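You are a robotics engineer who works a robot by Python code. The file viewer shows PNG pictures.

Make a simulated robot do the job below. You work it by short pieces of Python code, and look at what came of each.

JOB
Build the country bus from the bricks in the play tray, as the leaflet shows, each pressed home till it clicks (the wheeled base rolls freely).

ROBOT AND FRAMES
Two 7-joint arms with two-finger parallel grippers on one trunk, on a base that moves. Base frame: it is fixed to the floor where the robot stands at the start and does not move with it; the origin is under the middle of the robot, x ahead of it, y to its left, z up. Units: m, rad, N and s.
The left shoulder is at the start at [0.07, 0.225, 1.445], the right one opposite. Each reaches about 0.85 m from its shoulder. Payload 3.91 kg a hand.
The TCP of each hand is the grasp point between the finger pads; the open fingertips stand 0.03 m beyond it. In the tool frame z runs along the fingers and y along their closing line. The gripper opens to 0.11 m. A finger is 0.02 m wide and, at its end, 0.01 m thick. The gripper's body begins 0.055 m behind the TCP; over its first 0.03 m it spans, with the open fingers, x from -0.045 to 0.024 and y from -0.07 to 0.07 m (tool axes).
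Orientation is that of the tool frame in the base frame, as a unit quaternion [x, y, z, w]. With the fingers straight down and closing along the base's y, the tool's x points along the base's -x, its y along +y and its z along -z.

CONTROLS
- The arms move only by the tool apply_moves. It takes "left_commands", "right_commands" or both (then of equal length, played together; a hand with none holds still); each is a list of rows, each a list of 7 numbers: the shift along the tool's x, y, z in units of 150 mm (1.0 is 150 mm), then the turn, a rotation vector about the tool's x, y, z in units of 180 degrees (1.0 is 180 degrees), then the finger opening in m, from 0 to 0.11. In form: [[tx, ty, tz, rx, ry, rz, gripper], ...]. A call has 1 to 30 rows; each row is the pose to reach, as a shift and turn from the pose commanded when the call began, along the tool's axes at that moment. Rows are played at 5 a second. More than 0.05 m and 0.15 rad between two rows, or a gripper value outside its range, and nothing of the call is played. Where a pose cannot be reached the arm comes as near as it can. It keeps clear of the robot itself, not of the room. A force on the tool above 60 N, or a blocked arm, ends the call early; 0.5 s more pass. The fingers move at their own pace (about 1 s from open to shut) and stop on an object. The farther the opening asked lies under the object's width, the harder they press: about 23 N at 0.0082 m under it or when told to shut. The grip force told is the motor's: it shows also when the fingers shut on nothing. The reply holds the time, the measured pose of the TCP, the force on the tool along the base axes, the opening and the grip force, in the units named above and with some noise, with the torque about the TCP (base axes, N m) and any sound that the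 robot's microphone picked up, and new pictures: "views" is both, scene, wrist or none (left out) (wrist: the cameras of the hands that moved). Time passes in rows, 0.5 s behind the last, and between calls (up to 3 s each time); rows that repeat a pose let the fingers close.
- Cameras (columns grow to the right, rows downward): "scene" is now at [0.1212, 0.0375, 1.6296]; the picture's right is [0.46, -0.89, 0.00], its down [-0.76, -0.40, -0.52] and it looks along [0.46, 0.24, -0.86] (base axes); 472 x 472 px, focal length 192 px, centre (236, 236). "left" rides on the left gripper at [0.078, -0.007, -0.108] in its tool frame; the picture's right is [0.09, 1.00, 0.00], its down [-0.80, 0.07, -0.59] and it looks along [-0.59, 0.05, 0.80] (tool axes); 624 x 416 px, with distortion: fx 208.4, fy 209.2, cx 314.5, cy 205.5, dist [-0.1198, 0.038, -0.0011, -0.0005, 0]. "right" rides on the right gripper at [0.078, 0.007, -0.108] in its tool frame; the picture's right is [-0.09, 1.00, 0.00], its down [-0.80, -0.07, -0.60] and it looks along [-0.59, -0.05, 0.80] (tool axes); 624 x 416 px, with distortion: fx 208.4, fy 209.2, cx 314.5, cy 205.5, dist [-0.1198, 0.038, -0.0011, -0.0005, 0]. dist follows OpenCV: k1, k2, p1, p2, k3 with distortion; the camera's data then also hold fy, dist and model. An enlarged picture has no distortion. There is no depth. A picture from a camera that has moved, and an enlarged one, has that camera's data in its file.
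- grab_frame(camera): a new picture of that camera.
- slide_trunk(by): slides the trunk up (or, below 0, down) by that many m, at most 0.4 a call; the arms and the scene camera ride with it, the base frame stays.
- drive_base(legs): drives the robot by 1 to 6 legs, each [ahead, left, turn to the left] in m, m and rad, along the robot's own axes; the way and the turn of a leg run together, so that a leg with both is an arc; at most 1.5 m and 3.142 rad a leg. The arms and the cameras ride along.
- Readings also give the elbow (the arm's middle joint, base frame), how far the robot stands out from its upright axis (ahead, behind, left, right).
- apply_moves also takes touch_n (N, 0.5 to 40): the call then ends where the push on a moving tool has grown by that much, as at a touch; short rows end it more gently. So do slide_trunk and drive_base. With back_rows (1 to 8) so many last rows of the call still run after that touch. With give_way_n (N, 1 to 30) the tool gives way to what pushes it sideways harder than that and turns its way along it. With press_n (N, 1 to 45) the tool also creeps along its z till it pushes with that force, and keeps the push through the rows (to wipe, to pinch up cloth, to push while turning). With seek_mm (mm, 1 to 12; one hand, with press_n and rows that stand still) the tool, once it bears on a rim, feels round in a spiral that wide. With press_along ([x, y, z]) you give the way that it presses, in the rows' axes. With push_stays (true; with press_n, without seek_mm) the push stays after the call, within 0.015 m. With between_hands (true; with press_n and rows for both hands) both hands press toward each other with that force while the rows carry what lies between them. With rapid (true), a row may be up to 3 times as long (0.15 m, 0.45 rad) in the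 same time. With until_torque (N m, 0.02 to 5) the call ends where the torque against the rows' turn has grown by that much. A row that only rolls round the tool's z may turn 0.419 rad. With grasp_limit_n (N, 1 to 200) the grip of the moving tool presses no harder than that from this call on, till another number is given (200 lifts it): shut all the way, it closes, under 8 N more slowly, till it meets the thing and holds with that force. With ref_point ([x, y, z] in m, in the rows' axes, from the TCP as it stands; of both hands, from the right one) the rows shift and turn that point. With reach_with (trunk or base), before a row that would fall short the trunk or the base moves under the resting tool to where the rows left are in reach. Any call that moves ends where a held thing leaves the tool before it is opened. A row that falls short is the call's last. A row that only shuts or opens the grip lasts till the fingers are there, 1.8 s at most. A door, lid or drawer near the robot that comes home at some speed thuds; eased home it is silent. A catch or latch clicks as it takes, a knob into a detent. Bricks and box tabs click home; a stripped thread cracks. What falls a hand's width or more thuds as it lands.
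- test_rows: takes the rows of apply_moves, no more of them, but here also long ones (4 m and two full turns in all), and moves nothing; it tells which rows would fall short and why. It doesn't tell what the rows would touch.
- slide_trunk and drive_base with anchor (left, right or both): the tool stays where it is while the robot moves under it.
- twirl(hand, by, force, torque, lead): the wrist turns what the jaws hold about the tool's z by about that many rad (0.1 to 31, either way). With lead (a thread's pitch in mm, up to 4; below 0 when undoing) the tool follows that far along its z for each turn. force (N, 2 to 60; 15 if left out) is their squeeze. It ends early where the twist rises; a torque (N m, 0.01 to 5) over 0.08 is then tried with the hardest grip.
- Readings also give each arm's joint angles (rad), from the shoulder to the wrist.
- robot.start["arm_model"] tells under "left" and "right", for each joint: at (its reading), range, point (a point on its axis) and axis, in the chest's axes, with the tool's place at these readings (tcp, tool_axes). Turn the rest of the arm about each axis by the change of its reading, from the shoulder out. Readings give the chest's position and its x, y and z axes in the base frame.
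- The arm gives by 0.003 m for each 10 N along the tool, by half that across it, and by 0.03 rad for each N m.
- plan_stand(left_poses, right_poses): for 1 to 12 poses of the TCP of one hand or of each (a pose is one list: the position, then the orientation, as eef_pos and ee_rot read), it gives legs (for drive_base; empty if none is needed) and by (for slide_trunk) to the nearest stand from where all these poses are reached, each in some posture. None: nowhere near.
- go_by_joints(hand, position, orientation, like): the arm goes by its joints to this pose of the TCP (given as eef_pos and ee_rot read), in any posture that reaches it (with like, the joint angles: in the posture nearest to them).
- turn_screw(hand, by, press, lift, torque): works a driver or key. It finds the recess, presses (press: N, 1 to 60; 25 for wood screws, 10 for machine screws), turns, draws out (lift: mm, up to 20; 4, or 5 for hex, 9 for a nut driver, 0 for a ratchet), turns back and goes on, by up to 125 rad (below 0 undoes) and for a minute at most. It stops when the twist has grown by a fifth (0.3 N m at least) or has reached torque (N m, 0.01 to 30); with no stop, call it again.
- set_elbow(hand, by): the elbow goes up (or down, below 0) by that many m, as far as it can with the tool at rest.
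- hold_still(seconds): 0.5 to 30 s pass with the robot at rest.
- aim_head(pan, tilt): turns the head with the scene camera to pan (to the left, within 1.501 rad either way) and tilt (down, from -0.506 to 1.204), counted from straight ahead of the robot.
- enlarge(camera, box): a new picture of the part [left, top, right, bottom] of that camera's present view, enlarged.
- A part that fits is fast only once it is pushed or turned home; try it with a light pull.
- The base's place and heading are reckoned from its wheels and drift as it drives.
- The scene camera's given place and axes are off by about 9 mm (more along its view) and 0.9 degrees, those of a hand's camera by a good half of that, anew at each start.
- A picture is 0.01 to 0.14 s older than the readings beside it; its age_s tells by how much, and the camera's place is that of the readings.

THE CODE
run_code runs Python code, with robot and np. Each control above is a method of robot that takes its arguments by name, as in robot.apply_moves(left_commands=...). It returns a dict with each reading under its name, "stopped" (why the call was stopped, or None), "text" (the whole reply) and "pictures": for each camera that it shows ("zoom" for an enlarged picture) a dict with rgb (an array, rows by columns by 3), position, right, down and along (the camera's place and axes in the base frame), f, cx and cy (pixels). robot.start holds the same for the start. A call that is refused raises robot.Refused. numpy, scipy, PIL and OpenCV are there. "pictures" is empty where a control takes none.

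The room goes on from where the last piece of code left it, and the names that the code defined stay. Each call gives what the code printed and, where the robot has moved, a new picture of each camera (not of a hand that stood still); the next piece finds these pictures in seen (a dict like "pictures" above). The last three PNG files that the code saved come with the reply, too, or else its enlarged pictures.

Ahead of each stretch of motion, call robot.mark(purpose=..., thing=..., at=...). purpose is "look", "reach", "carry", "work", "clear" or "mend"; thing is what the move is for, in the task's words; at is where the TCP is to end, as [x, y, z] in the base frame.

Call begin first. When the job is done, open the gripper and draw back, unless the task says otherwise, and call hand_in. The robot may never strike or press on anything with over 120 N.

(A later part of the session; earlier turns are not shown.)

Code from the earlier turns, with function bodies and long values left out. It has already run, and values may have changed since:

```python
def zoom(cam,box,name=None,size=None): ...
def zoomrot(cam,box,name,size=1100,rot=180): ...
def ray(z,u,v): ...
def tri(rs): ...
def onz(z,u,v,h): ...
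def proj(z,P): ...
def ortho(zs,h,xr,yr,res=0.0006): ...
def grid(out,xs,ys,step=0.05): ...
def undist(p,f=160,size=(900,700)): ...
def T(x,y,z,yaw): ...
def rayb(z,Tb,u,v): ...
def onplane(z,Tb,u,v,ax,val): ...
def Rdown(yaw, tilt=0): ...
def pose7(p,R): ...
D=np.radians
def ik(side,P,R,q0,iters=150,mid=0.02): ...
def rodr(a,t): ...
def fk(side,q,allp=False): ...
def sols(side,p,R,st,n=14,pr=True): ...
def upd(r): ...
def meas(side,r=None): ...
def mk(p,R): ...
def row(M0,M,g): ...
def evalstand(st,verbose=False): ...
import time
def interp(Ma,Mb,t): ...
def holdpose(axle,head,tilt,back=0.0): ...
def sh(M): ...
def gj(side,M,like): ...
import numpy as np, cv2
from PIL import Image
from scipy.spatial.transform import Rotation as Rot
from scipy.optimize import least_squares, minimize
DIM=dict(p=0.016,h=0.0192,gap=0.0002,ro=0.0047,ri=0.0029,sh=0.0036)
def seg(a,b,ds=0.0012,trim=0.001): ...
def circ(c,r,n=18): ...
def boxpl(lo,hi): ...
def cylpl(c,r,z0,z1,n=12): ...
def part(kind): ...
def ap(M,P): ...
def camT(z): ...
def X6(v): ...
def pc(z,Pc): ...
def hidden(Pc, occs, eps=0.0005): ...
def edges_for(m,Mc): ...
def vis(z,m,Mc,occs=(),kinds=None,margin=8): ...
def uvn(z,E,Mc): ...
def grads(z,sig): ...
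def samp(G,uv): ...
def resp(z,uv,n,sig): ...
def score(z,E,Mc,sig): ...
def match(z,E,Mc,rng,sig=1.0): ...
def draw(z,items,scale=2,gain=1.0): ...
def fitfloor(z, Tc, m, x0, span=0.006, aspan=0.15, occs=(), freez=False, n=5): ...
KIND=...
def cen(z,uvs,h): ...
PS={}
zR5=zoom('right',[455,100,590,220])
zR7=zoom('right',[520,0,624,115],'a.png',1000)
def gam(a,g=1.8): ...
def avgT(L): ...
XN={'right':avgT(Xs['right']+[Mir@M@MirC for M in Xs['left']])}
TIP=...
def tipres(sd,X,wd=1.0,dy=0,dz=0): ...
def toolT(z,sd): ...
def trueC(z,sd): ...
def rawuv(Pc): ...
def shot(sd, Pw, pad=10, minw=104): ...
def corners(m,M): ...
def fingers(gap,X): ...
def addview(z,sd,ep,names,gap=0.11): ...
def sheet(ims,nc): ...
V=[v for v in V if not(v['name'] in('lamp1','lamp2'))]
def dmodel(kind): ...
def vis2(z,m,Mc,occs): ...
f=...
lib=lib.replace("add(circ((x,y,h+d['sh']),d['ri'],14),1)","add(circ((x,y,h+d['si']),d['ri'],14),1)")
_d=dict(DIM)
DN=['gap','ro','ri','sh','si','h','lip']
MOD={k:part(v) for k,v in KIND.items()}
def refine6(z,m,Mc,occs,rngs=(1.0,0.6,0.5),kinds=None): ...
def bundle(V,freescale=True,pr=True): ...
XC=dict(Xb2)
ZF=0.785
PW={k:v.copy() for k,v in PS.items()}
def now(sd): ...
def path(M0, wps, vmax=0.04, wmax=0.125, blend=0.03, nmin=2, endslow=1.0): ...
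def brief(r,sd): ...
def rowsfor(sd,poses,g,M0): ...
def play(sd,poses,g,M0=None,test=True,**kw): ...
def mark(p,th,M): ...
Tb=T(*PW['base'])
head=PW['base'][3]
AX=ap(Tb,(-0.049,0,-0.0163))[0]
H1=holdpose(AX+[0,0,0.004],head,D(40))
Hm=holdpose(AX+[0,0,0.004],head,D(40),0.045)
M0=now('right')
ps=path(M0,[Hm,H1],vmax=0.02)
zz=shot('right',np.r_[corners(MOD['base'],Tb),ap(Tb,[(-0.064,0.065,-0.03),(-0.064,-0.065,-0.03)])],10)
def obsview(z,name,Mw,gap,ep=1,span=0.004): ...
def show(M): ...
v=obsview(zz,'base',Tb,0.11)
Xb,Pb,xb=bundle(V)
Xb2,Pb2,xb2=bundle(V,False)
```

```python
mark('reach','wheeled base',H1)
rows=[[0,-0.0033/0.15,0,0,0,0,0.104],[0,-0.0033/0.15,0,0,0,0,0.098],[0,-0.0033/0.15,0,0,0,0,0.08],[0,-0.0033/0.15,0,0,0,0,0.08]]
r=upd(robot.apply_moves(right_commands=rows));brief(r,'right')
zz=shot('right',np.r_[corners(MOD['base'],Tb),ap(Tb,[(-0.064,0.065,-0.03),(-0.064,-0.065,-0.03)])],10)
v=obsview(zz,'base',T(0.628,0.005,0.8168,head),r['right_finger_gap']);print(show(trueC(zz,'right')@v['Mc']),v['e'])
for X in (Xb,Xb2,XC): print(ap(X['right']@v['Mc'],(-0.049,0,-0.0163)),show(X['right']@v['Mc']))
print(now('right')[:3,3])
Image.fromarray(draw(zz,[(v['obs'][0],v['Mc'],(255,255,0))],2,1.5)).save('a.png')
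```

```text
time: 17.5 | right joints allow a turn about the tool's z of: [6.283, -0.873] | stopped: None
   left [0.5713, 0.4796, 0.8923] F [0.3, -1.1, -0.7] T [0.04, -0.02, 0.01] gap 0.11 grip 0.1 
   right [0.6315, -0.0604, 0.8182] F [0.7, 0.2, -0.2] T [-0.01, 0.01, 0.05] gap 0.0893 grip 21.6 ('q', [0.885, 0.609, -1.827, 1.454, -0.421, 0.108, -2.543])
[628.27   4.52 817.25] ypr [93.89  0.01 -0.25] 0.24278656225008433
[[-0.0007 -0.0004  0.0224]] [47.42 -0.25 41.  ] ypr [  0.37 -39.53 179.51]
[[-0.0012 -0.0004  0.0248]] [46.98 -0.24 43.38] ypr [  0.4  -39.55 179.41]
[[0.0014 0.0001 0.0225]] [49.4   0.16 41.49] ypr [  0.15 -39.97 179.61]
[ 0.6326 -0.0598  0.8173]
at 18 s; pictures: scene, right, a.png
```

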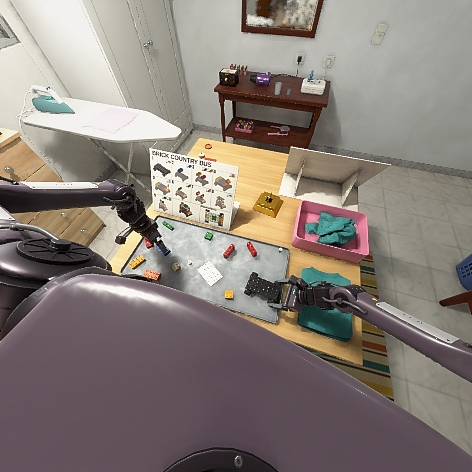

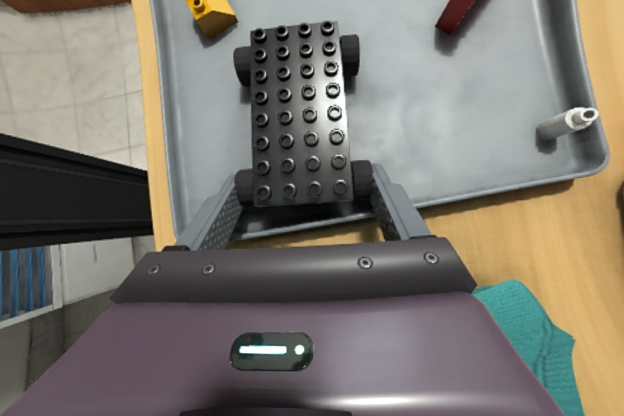

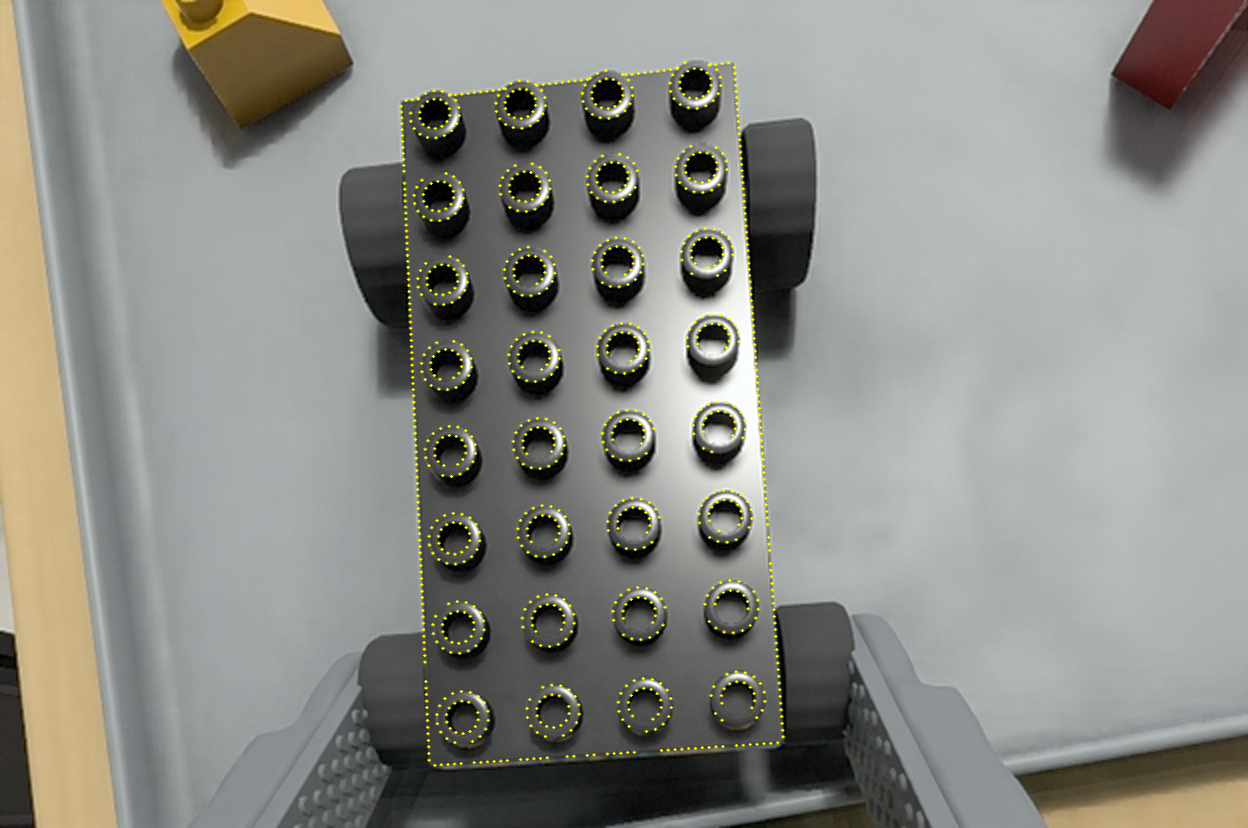

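```python
XC=dict(Xb2)
M0=now('right');axT=np.array([-0.0003,0,0.0235]);ax0=ap(M0,axT)[0];hd=np.array([np.cos(head),np.sin(head),0])
tilt0=np.arccos(-M0[2,2]);print(np.degrees(tilt0))
def hp(t,up):
    R=M0[:3,:3]@Rot.from_rotvec([0,(D(60)-tilt0)*t,0]).as_matrix();return mk(ax0+hd*0.08*t+[0,0,up]-R@axT,R)
ts=[0,0.04,0.14,0.28,0.43,0.58,0.73,0.86,0.95,1.0,1.0];ups=[0.001,0.0015,0.002,0.002,0.002,0.002,0.002,0.002,0.0015,0.0005,0]
ps=[hp(t,u) for t,u in zip(ts,ups)];print(ps[-1])
mark('carry','wheeled base',ps[-1])
r=play('right',ps,0.08,M0)
Tb=T(0.6283-0.0055,0.0045+0.08,0.8168,head)
zz=shot('right',np.r_[corners(MOD['base'],Tb),ap(Tb,[(-0.064,0.065,-0.03),(-0.064,-0.065,-0.03)])],10)
v=obsview(zz,'base',Tb,r['right_finger_gap']);print(show(trueC(zz,'right')@v['Mc']),v['e'])
print(ap(XC['right']@v['Mc'],(-0.049,0,-0.0163)),show(np.linalg.inv(ps[-1])@now('right')),ap(now('right'),axT),ax0)
Image.fromarray(draw(zz,[(v['obs'][0],v['Mc'],(255,255,0))],2,1.5)).save('a.png')
z=zoom('scene',[225,250,345,370],'b.png',1000)
```

```text
39.96260621368621
[[-0.0342  0.9976 -0.0609  0.6274]
 [ 0.4988  0.0698  0.8639  0.0146]
 [ 0.866  -0.0008 -0.5     0.8111]
 [ 0.      0.      0.      1.    ]]
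time: 20.0 | right joints allow a turn about the tool's z of: [6.283, -1.047] | stopped: None
   left [0.5713, 0.4796, 0.8923] F [0.8, -0.4, -0.2] T [-0.04, 0.01, 0.02] gap 0.11 grip 0.1 
   right [0.6255, 0.0145, 0.8111] F [-0.7, -0.1, 0.0] T [0.01, 0.0, 0.02] gap 0.0893 grip 21.8 ('q', [0.724, 0.443, -1.766, 1.199, -0.211, 0.438, -2.601])
[621.09  83.21 815.55] ypr [93.25  0.11 -0.53] 0.48198280685942446
[[-0.0004 -0.0008  0.0221]] [ 0.07 -1.19  0.95] ypr [0.01 0.13 0.03] [[0.6247 0.0356 0.7988]] [ 0.6316 -0.045   0.7991]
at 20 s; pictures: scene, right, a.png, b.png
```

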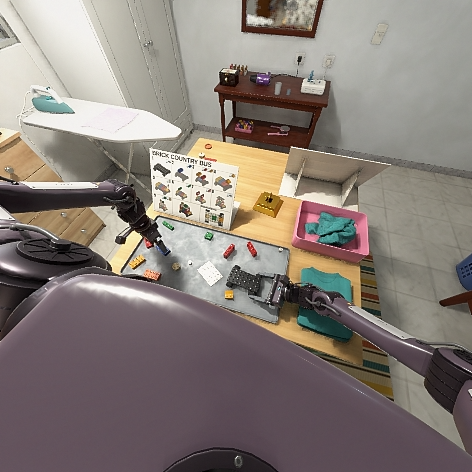

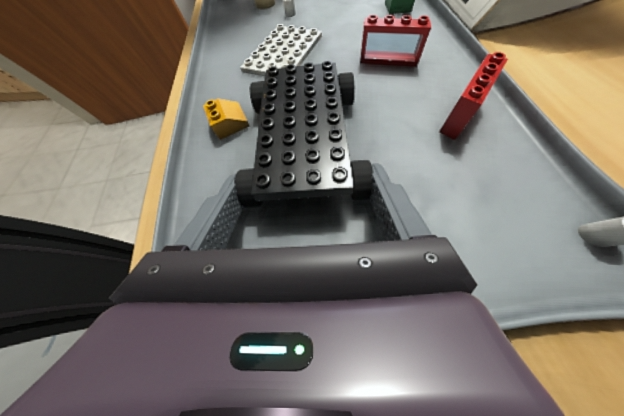

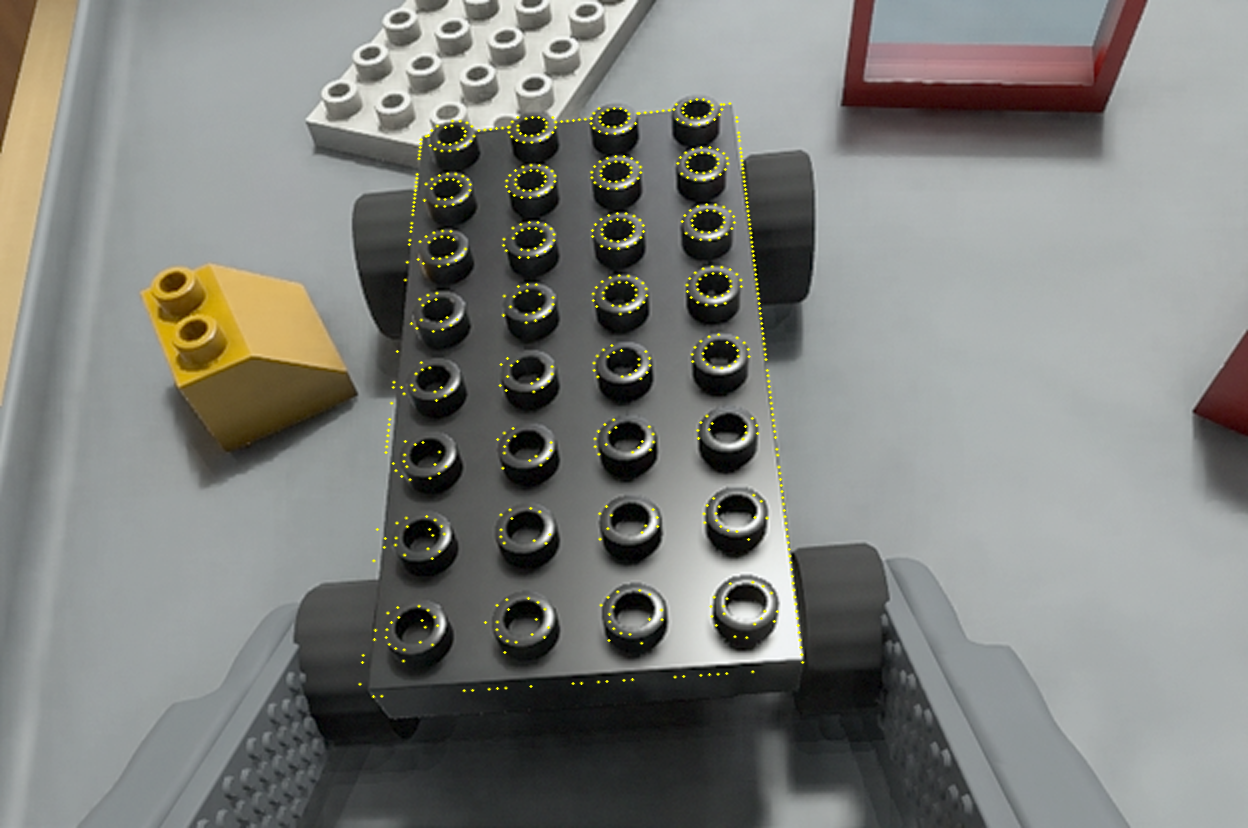

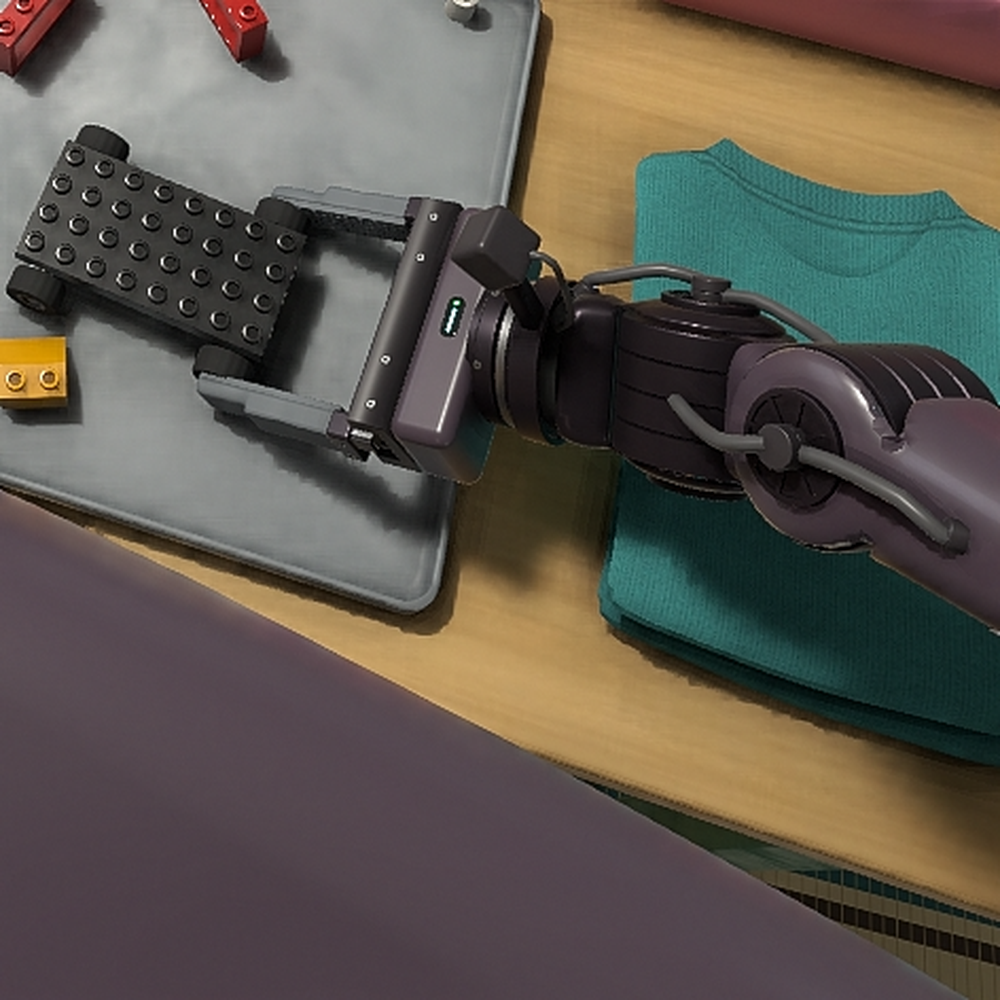

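```python
def gn(zs,obs,Mc,prior=None,c=0.5,iters=6):
    # robust Gauss-Newton on pose (object frame increments); prior=(M0, sigmas[6])
    for it in range(iters):
        H=np.zeros((6,6));b=np.zeros(6);es=[]
        for z,(E,q,n,wt) in zip(zs,obs):
            if len(E)==0: continue
            P=E[:,:3];Pc=ap(Mc,P);e=((pc(z,Pc)-q)*n).sum(1)
            g=z['f']*np.c_[n[:,0]/Pc[:,2],n[:,1]/Pc[:,2],-(n[:,0]*Pc[:,0]+n[:,1]*Pc[:,1])/Pc[:,2]**2]@Mc[:3,:3]
            J=np.c_[g,np.cross(P,g)];w_=wt**2/(1+(e/c)**2)*0.1
            H+=(J*w_[:,None]).T@J;b+=(J*w_[:,None]).T@e;es.append(e)
        if prior is not None:
            Dm=np.linalg.inv(prior[0])@Mc;d=np.r_[Dm[:3,3],Rot.from_matrix(Dm[:3,:3]).as_rotvec()];W=np.diag(1/np.array(prior[1])**2);H+=W;b+=W@d
        Mc=Mc@X6(-np.linalg.solve(H+np.eye(6)*1e-3,b))
    return Mc,np.concatenate(es),H
def fit6(zs,m,Mc0,occs=(),pos=0.003,ang=0.02,starts=14,sig=(0.02,0.02,0.02,0.02,0.02,0.05),kinds=None):
    if isinstance(zs,dict): zs=[zs]
    best=None;rs=np.random.default_rng(1);prior=(Mc0,sig)
    Es=[vis(z,m,Mc0,occs,kinds)[0] for z in zs]
    for k in range(starts):
        Mc=Mc0@X6(np.r_[rs.uniform(-1,1,3)*pos,0,0,rs.uniform(-1,1)*ang]*(k>0))
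        for rg in (2.5,2.0,1.4,1.0,0.7,0.5):
            obs=[]
            for z,E in zip(zs,Es):
                E=E[::2] if rg>1 else E
                pxm=z['f']/Mc[2,3]/1000;sg=1.0 if rg*pxm<8 else 2.0
                q,n,ok,wt=match(z,E,Mc,max(1.5,rg*pxm),sg);obs.append((E[ok],q[ok],n[ok],wt[ok]))
            Mc,e,H=gn(zs,obs,Mc,prior,c=max(0.5,rg*pxm*0.3),iters=3)
        sc=sum(score(z,E,Mc,1.0) for z,E in zip(zs,Es))
        if best is None or sc>best[0]: best=(sc,Mc)
    Mc=best[1]
    for rg in (0.7,0.5,0.4):
        obs=[]
        for z in zs:
            E=vis(z,m,Mc,occs,kinds)[0];pxm=z['f']/Mc[2,3]/1000
            q,n,ok,wt=match(z,E,Mc,max(1.5,rg*pxm));obs.append((E[ok],q[ok],n[ok],wt[ok]))
        Mc,e,H=gn(zs,obs,Mc,prior,c=0.6)
    return dict(Mc=Mc,obs=obs,e=round(float(np.median(np.abs(e))),2),n=len(e),sd=np.sqrt(np.diag(np.linalg.inv(H))),zs=zs)
t0=time.time()
Tc=trueC(zz,'right');fb=fit6(zz,MOD['base'],np.linalg.inv(Tc)@Tb,[fingers(0.092,XC['right'])]);print(time.time()-t0,show(Tc@fb['Mc']),fb['e'],fb['n'],fb['sd'])
print(ap(XC['right']@fb['Mc'],(-0.049,0,-0.0163)))
BASE_R=fb['Mc']
Image.fromarray(draw(zz,[(fb['obs'][0][0],fb['Mc'],(255,255,0))],2,1.5)).save('a.png')
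TB=Tc@fb['Mc']
Mb=T(*PW['blue']);Mr=T(*PW['red'])
print('red corners in blue frame',(ap(np.linalg.inv(Mb)@Mr,[(x,y,0) for x in(-0.0158,0.0158) for y in(-0.0318,0.0318)])*1000).round(1))
zt=shot('left',np.r_[corners(MOD['red'],Mr),ap(Mr,[(0,0.06,0),(0,-0.06,0)])],10)
Image.fromarray(draw(zt,[],2,1.3)).save('b.png')
o,xs,ys=ortho([dict(zt,position=trueC(zt,'left')[:3,3],right=trueC(zt,'left')[:3,0],down=trueC(zt,'left')[:3,1],along=trueC(zt,'left')[:3,2])],ZF+0.01,(0.5,0.68),(0.46,0.66),0.0002)
Image.fromarray(grid(o,xs,ys,0.02)).save('c.png')
```

```text
0.9770293235778809 [621.08  85.63 813.81] ypr [93.62 -0.16 -0.13] 0.21 1214 [0.0002 0.0001 0.0002 0.0033 0.0022 0.0014]
[[-0.0009 -0.0004  0.0253]]
red corners in blue frame [[ -11.8 -106.3    0. ]
 [  14.9  -48.6    0. ]
 [  16.8 -119.6    0. ]
 [  43.6  -61.9    0. ]]
at 20 s; pictures: a.png, b.png, c.png
```

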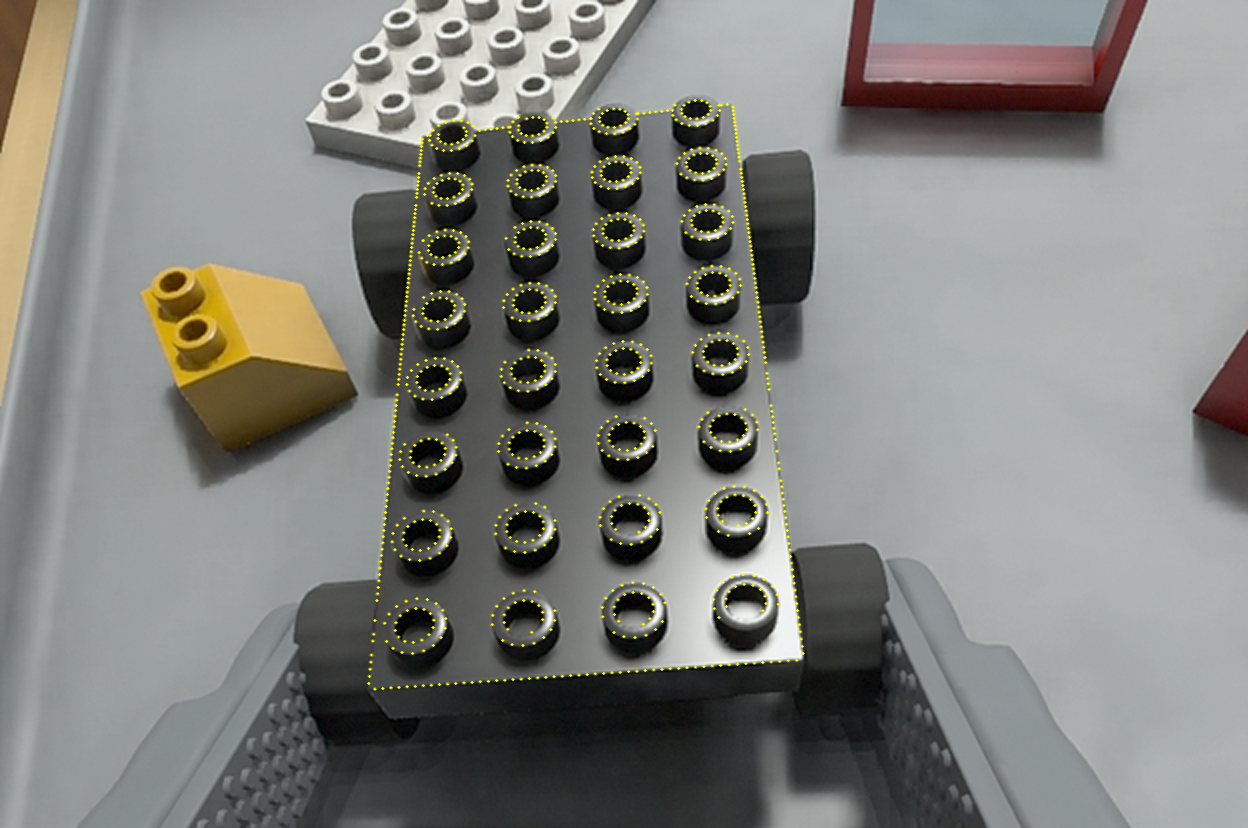

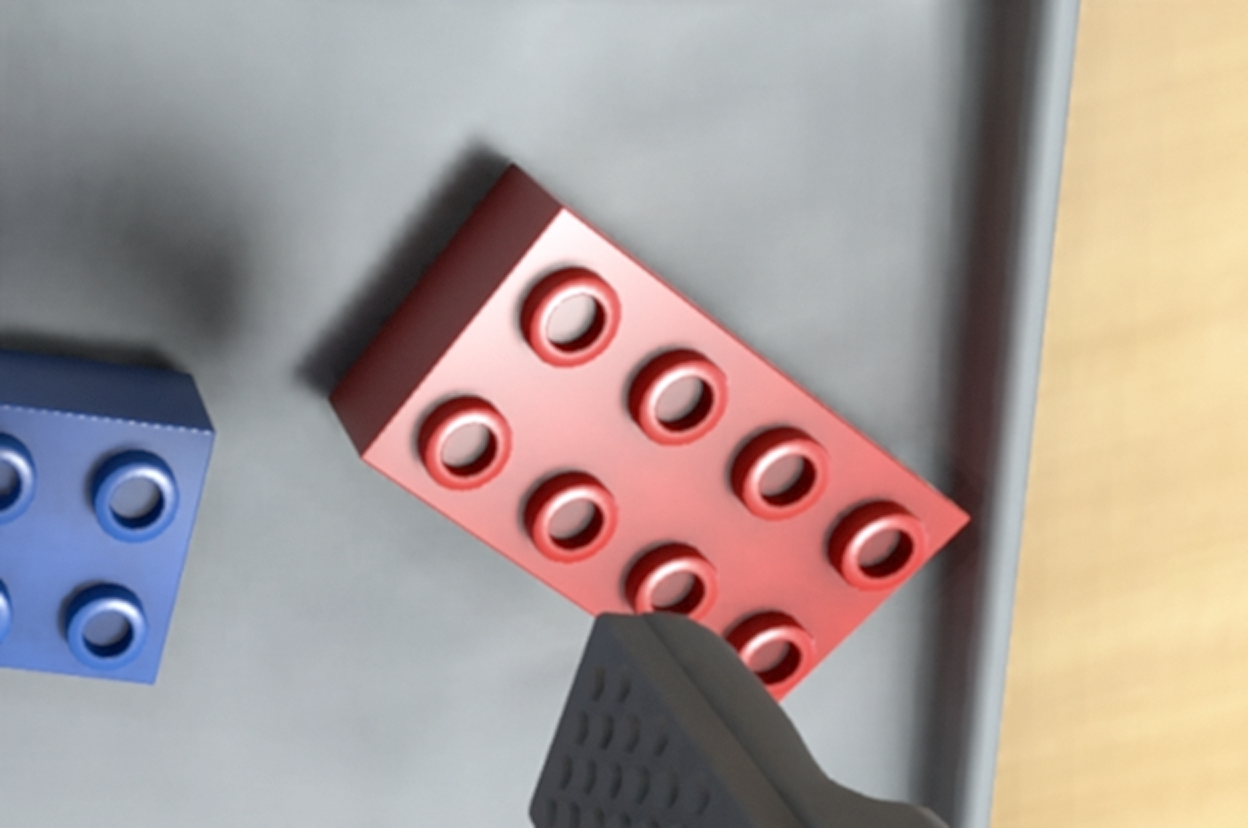

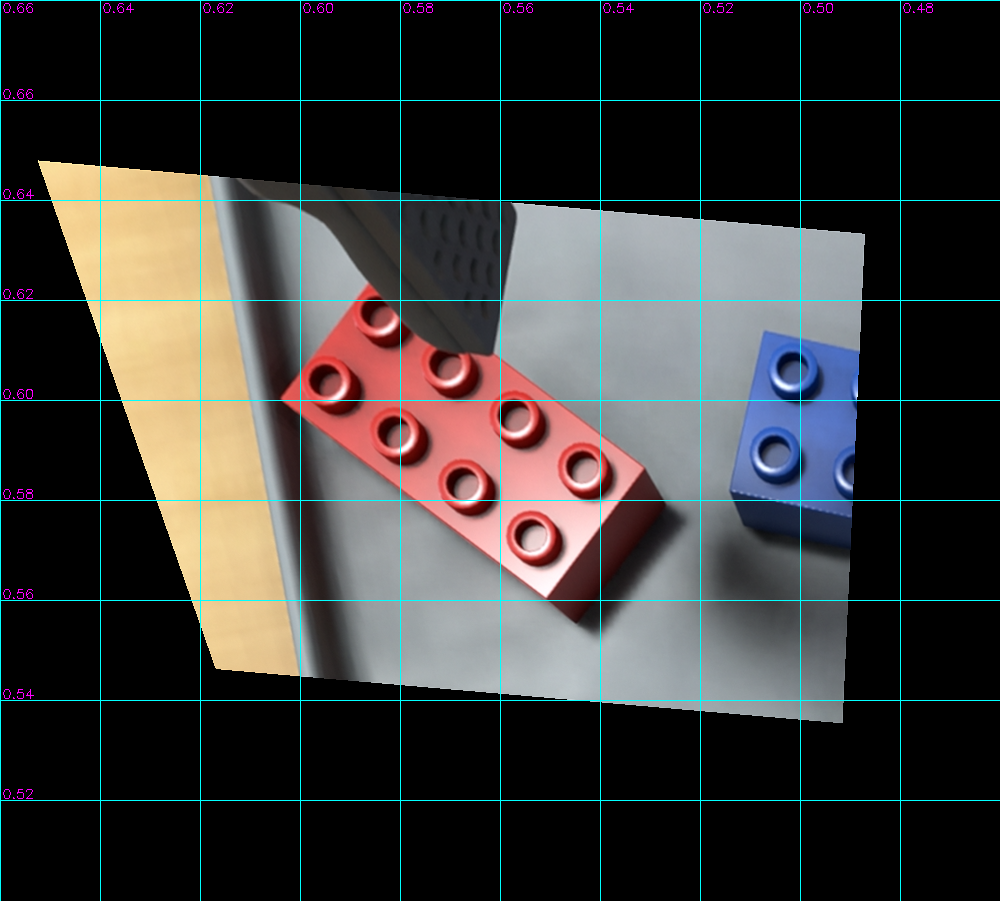

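```python
def look(sd,name,Mw,gap,occ=(),pos=0.004,ang=0.04,pad=14,save=None,**kw):
    m=MOD[name];z=shot(sd,corners(m,Mw),pad);Tc=trueC(z,sd);Ci_=np.linalg.inv(Tc)
    oc=[fingers(gap,XC[sd])]+[(MOD[n_]['occ'],Ci_@M) for n_,M in occ]
    f_=fit6(z,m,Ci_@Mw,oc,pos,ang,**kw);f_['W']=Tc@f_['Mc'];f_['tool']=toolT(z,sd);f_['inT']=XC[sd]@f_['Mc']
    if save: Image.fromarray(draw(z,[(f_['obs'][0][0],f_['Mc'],(255,255,0) if name not in('plate','amber','slope','tan','lamp1','lamp2') else (0,0,255))],2,1.2)).save(save)
    print(sd,name,'world',show(f_['W']),'e',f_['e'],'n',f_['n']);return f_
def yawof(M): return np.arctan2(M[1,0],M[0,0])
def level(M,z=None): return T(M[0,3],M[1,3],M[2,3] if z is None else z,yawof(M))
FLIP=np.diag([1,-1,-1,1.])
def grasp(Mp,tip,dx=0.0,dy=0.0): return Mp@T(dx,dy,tip+0.03,0)@FLIP
def up(M,d): M=M.copy();M[2,3]+=d;return M
fbl=look('left','blue',T(*PW['blue']),0.11)
G=grasp(level(fbl['W']),0.006);M0=now('left');print(show(M0),show(G))
ps=path(M0,[up(G,0.035),G],vmax=0.02)
mark('reach','blue 2x4 brick',G)
r=play('left',ps,[0.09,0.078]+[0.075]*(len(ps)-2),M0)
fbl2=look('left','blue',level(fbl['W']),0.075,save='a.png');print(show(fbl2['inT']),show(np.linalg.inv(G)@now('left')))
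```

```text
left blue world [586.97 478.53 784.84] ypr [167.72  -0.15  -0.2 ] e 0.27 n 470
[571.63 478.46 893.42] ypr [ 169.94    0.16 -180.  ] [586.97 478.53 820.84] ypr [167.72   0.   180.  ]
time: 21.5 | left joints allow a turn about the tool's z of: [4.538, -1.745] | stopped: None
   left [0.5875, 0.4791, 0.8369] F [-4.1, 3.9, 40.3] T [-1.67, 0.72, -0.2] gap 0.0747 grip 0.1 ('q', [0.586, 1.316, -1.337, 1.323, -0.841, 0.002, 1.318])
   right [0.6248, 0.0131, 0.8105] F [-0.5, 0.0, 0.7] T [-0.05, 0.0, 0.04] gap 0.0893 grip 22.3 
left blue world [586.45 474.7  789.38] ypr [166.96  -0.09  -0.07] e 0.89 n 187
[-0.29 -2.89 46.71] ypr [  0.83   0.01 177.37] [ -0.11   1.13 -15.09] ypr [-0.06  0.11  2.56]
at 22 s; pictures: scene, left, a.png
```

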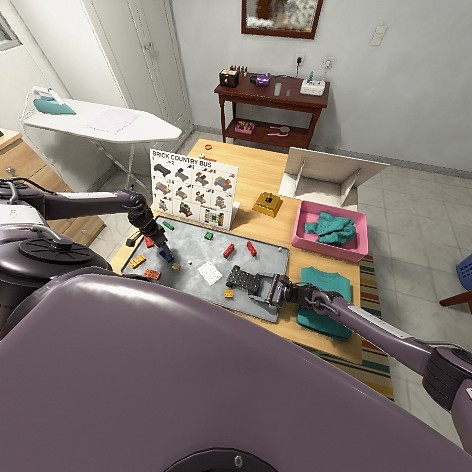

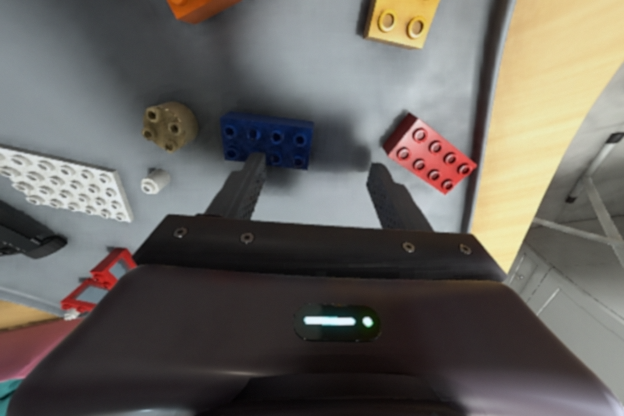

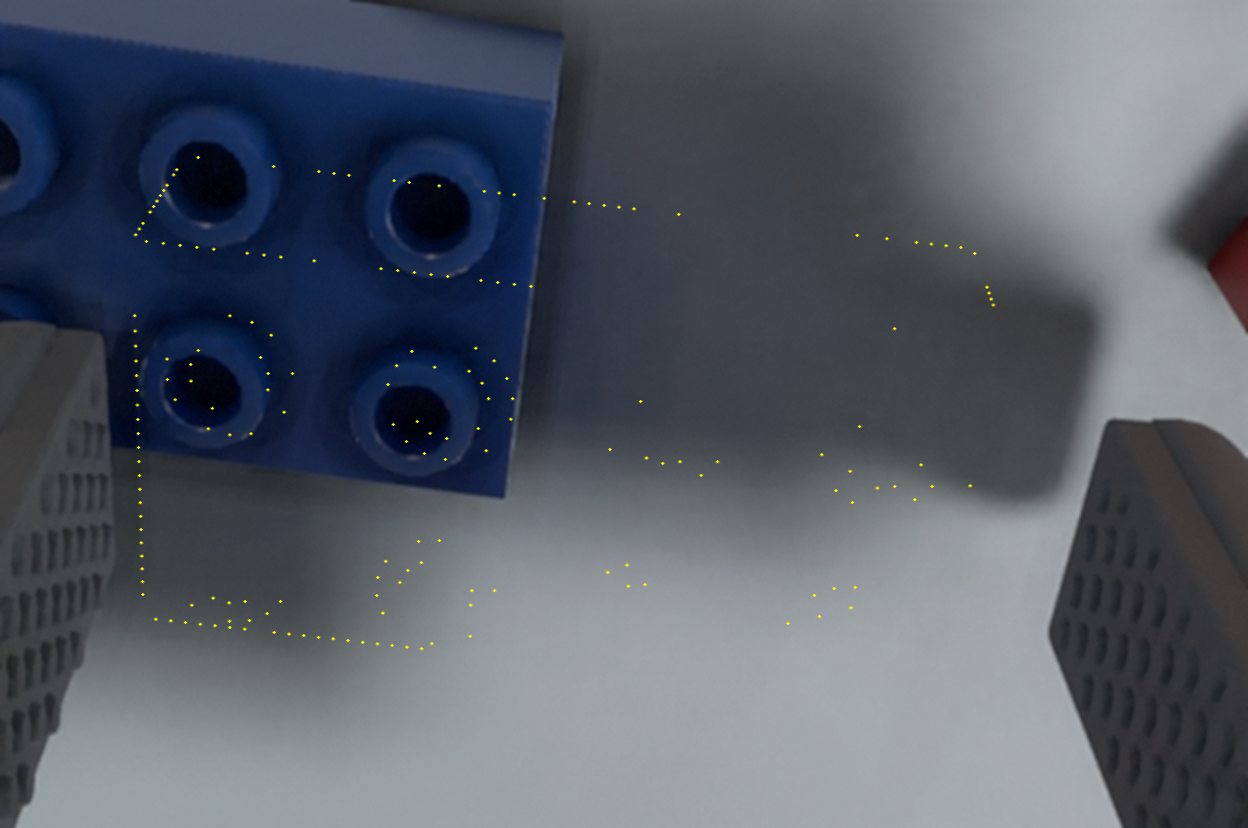

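```python
print(r['text'])
for n_ in ('red','tan','plate'): look('left',n_,T(*PW[n_]),0.075,pos=0.004)
z=zoom('left',[190,80,400,220],'a.png',1200);z['sd']='left';Tc=trueC(z,'left')
zc=dict(z,position=Tc[:3,3],right=Tc[:3,0],down=Tc[:3,1],along=Tc[:3,2])
o,xs,ys=ortho([zc],ZF+0.023,(0.52,0.66),(0.36,0.58),0.0002)
Image.fromarray(gam(grid(o,xs,ys,0.02),1.5)).save('b.png')
z=zoom('scene',[125,215,205,295],'c.png',1000)
print([show(M) for M in ps]);print(np.array(rowsfor('left',ps,0.075,M0)))
```

```text
time: 21.5
left_eef_pos: [0.5875, 0.4791, 0.8369]
left_ee_rot: [0.106, 0.994, -0.023, -0.004]
left_ft_force: [-4.1, 3.9, 40.3]
left_torque: [-1.67, 0.72, -0.2]
left_finger_gap: 0.0747
left_gripper_force: 0.1
left_joint angles: [0.586, 1.316, -1.337, 1.323, -0.841, 0.002, 1.318]
left_elbow: [0.4027, 0.4724, 1.288]
right_eef_pos: [0.6248, 0.0131, 0.8105]
right_ee_rot: [0.59, 0.633, 0.341, -0.367]
right_ft_force: [-0.5, 0.0, 0.7]
right_torque: [-0.05, 0.0, 0.04]
right_finger_gap: 0.0893
right_gripper_force: 22.3
right_joint angles: [0.724, 0.436, -1.766, 1.189, -0.213, 0.443, -2.599]
right_elbow: [0.5309, -0.3714, 1.1528]
left joints allow a turn about the tool's z of: [4.538, -1.745]
trunk travel left (down, up): [-0.861, 0.079]
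robot x, y, heading: [0.2745, -0.0393, -0.001]
stands out: [0.414, 0.268, 0.582, 0.41]
chest position: [0.2563, -0.0398, 1.3681]
chest axes: [[0.9999, 0.0018, 0.0147], [-0.0018, 1.0, 0.0013], [-0.0147, -0.0013, 0.9999]]
head pan, tilt: [0.483, 1.025]
left red world [590.54 563.89 783.79] ypr [143.15  -0.26   0.15] e 0.25 n 421
left tan world [545.37 371.88 784.37] ypr [137.05   0.02   0.23] e 0.39 n 240
left plate world [588.55 230.2  784.41] ypr [68.42  0.11 -0.01] e 0.28 n 782
['[573.5  478.47 888.84] ypr [ 169.67    0.14 -180.  ]', '[579.11 478.49 875.1 ] ypr [ 168.86    0.08 -180.  ]', '[585.33 478.52 856.35] ypr [167.96   0.02 180.  ]', '[586.97 478.53 836.67] ypr [167.72   0.   180.  ]', '[586.97 478.53 824.79] ypr [167.72   0.   180.  ]', '[586.97 478.53 820.84] ypr [167.72   0.   180.  ]']
[[-0.0122  0.0022  0.0306  0.      0.0001  0.0015  0.075 ]
 [-0.0487  0.0089  0.1223  0.      0.0004  0.006   0.075 ]
 [-0.0891  0.0163  0.2474  0.      0.0008  0.011   0.075 ]
 [-0.0995  0.0183  0.3786  0.      0.0009  0.0123  0.075 ]
 [-0.0993  0.0183  0.4578  0.      0.0009  0.0123  0.075 ]
 [-0.0992  0.0183  0.4842  0.      0.0009  0.0123  0.075 ]]
at 22 s; pictures: a.png, b.png, c.png
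```

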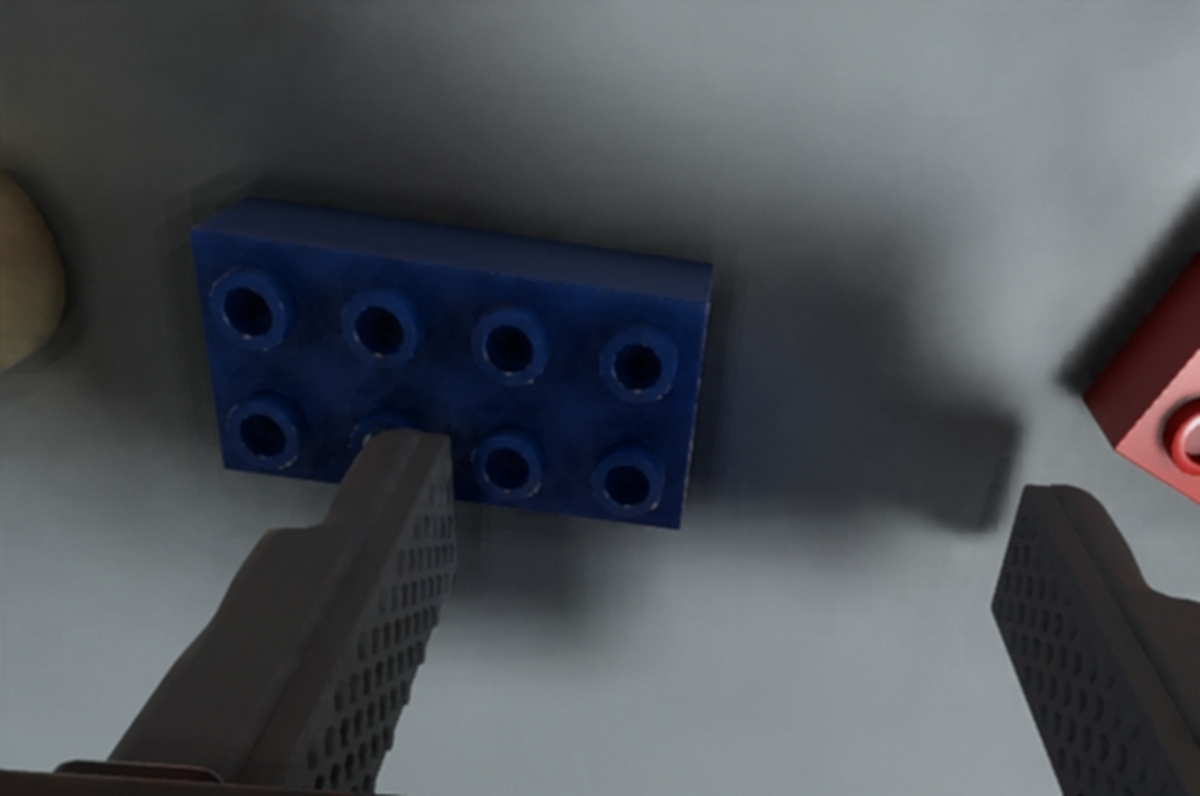

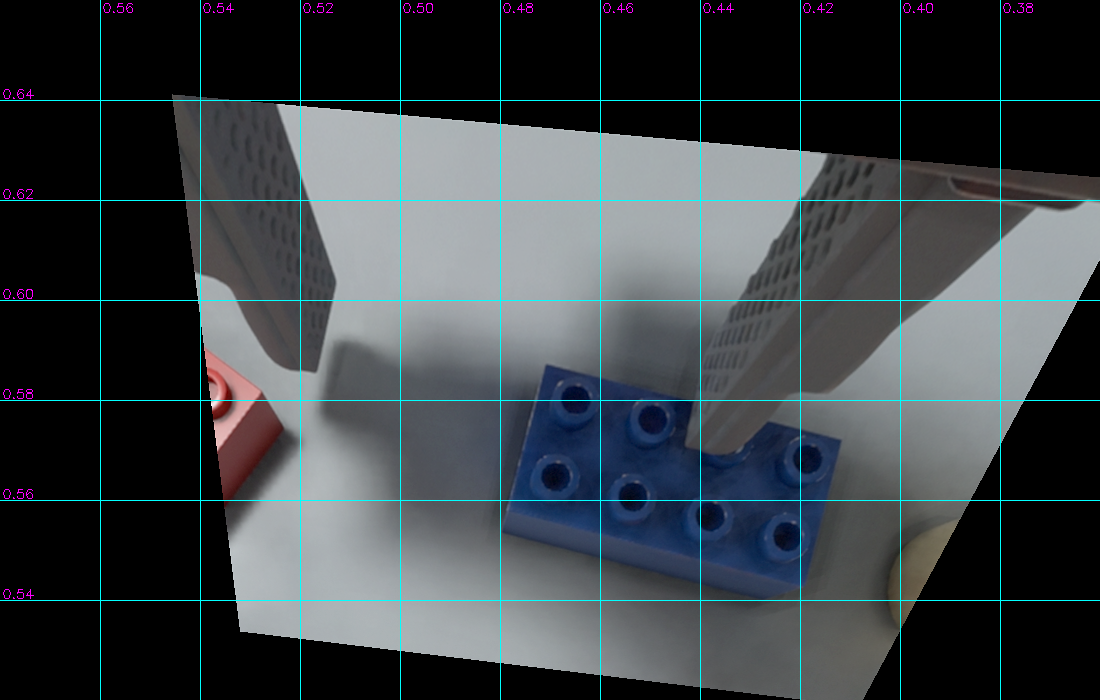

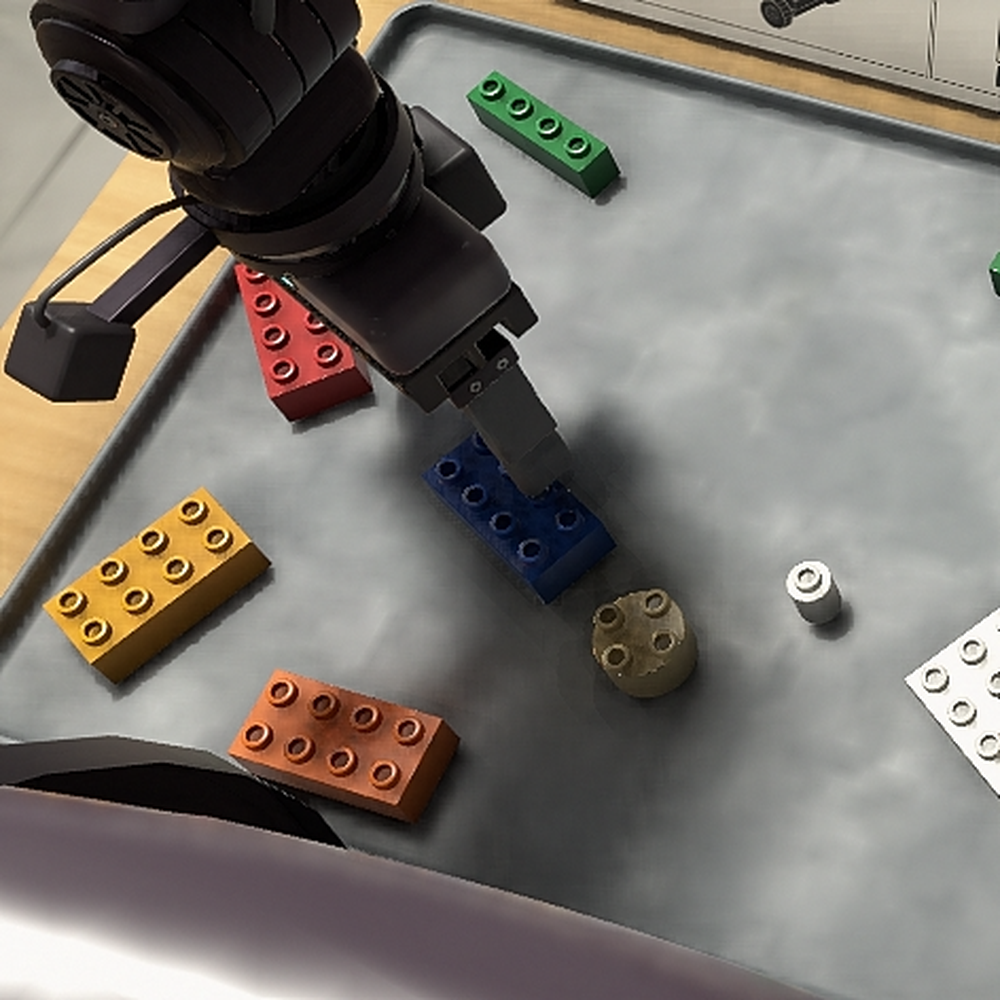

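```python
fbl=look('left','blue',T(0.566,0.444,0.7845,D(167)),0.075)
G2=grasp(level(fbl['W'],0.7845),0.006)
ps=[up(G,0.012),up(G,0.024)]+path(up(G,0.024),[up(G,0.034),up(G2,0.034),up(G2,0.028)],vmax=0.02,blend=0.012)
mark('mend','blue 2x4 brick',G2)
r=play('left',ps,0.075,G)
fbl=look('left','blue',level(fbl['W']),0.075,save='a.png');print(show(fbl['inT']),show(np.linalg.inv(ps[-1])@now('left')))
```

```text
left blue world [566.58 443.74 784.36] ypr [165.67  -0.07  -0.07] e 0.4 n 453
time: 23.9 | left joints allow a turn about the tool's z of: [4.363, -1.571] | stopped: None
   left [0.5718, 0.4428, 0.8457] F [0.2, -0.3, 1.2] T [0.01, 0.0, 0.01] gap 0.0748 grip 0.2 ('q', [0.541, 1.395, -1.332, 1.564, -0.801, -0.147, 1.412])
   right [0.6256, 0.0147, 0.8108] F [-0.4, -0.6, -0.1] T [0.01, -0.03, -0.05] gap 0.0893 grip 21.6 
left blue world [569.03 444.17 783.59] ypr [165.44  -0.19  -0.1 ] e 0.33 n 468
[ 3.09 -0.38 61.71] ypr [   0.31    0.03 -179.96] [-5.53  1.26  3.2 ] ypr [-0.08  0.16 -0.14]
at 24 s; pictures: scene, left, a.png
```

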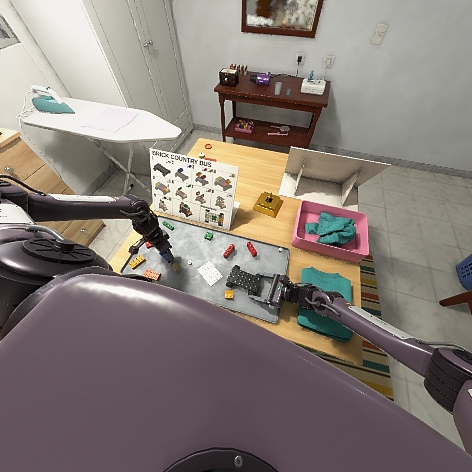

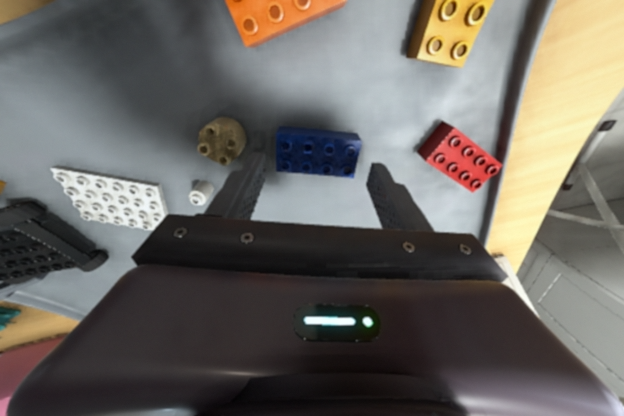

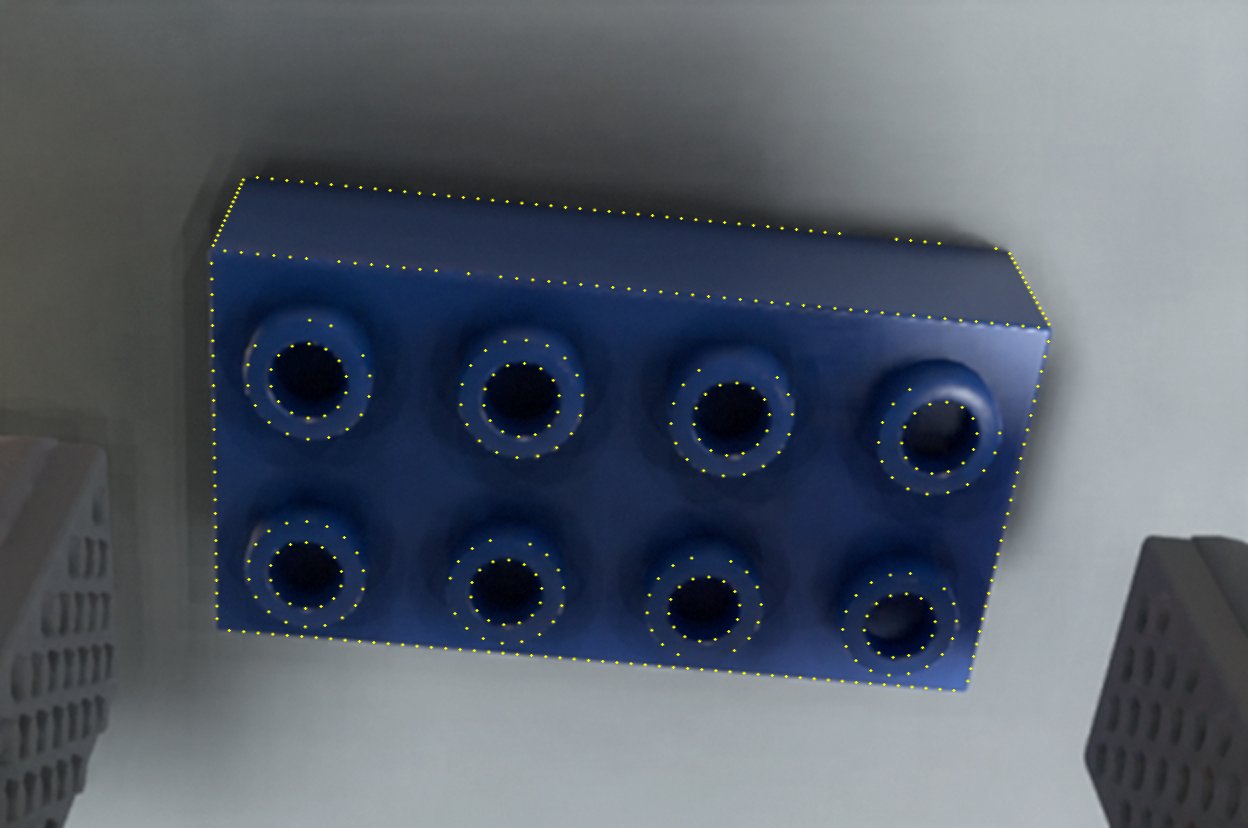

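```python
def pick(name,Mp,tip,gopen,th,dx=0.0,dy=0.0,gclose=0.0,purpose='reach'):
    M0=now('left');G=grasp(Mp,tip,dx,dy)
    d=np.linalg.norm(G[:3,3]-M0[:3,3]);n=max(2,int(np.ceil(d/0.012)))
    ps=[]
    for i in range(1,n+1):
        M=interp(M0,G,min(1,2.0*i/n));M[2,3]=M0[2,3]+(G[2,3]-M0[2,3])*i/n;ps.append(M)
    mark(purpose,th,G)
    r=play('left',ps,gopen,M0,test=False,touch_n=6)
    if r['stopped']: return r,G
    r=upd(robot.apply_moves(left_commands=[[0,0,0,0,0,0,gclose]]));brief(r,'left');return r,G
r,G=pick('blue',level(fbl['W']),0.006,0.075,'blue 2x4 brick')
fbl=look('left','blue',level(fbl['W']),0.063,save='a.png');print(show(fbl['inT']),show(np.linalg.inv(G)@now('left')))
```

```text
time: 25.4 | left joints allow a turn about the tool's z of: [4.363, -1.571] | stopped: None
   left [0.5687, 0.4452, 0.8217] F [0.1, 0.1, -0.2] T [0.0, -0.02, 0.0] gap 0.0748 grip 0.2 ('q', [0.515, 1.342, -1.349, 1.491, -0.75, -0.136, 1.375])
   right [0.6256, 0.0147, 0.8108] F [-0.5, 0.4, -0.2] T [-0.02, -0.05, 0.0] gap 0.0893 grip 21.6 
time: 26.6 | left joints allow a turn about the tool's z of: [4.363, -1.571] | stopped: None
   left [0.5686, 0.4452, 0.8217] F [0.0, 0.2, 2.6] T [0.03, 0.05, -0.04] gap 0.0627 grip 23.2 ('q', [0.511, 1.344, -1.349, 1.491, -0.744, -0.133, 1.374])
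   right [0.6256, 0.0146, 0.8107] F [0.5, 0.2, 0.1] T [-0.03, 0.01, 0.0] gap 0.0893 grip 21.9 
left blue world [569.26 445.74 784.75] ypr [165.07  -0.14  -0.03] e 0.37 n 421
[ 0.21  0.23 37.16] ypr [  0.33   0.31 179.8 ] [ 0.07  1.45 -2.31] ypr [ 0.05 -0.17  0.17]
at 27 s; pictures: scene, left, a.png
```

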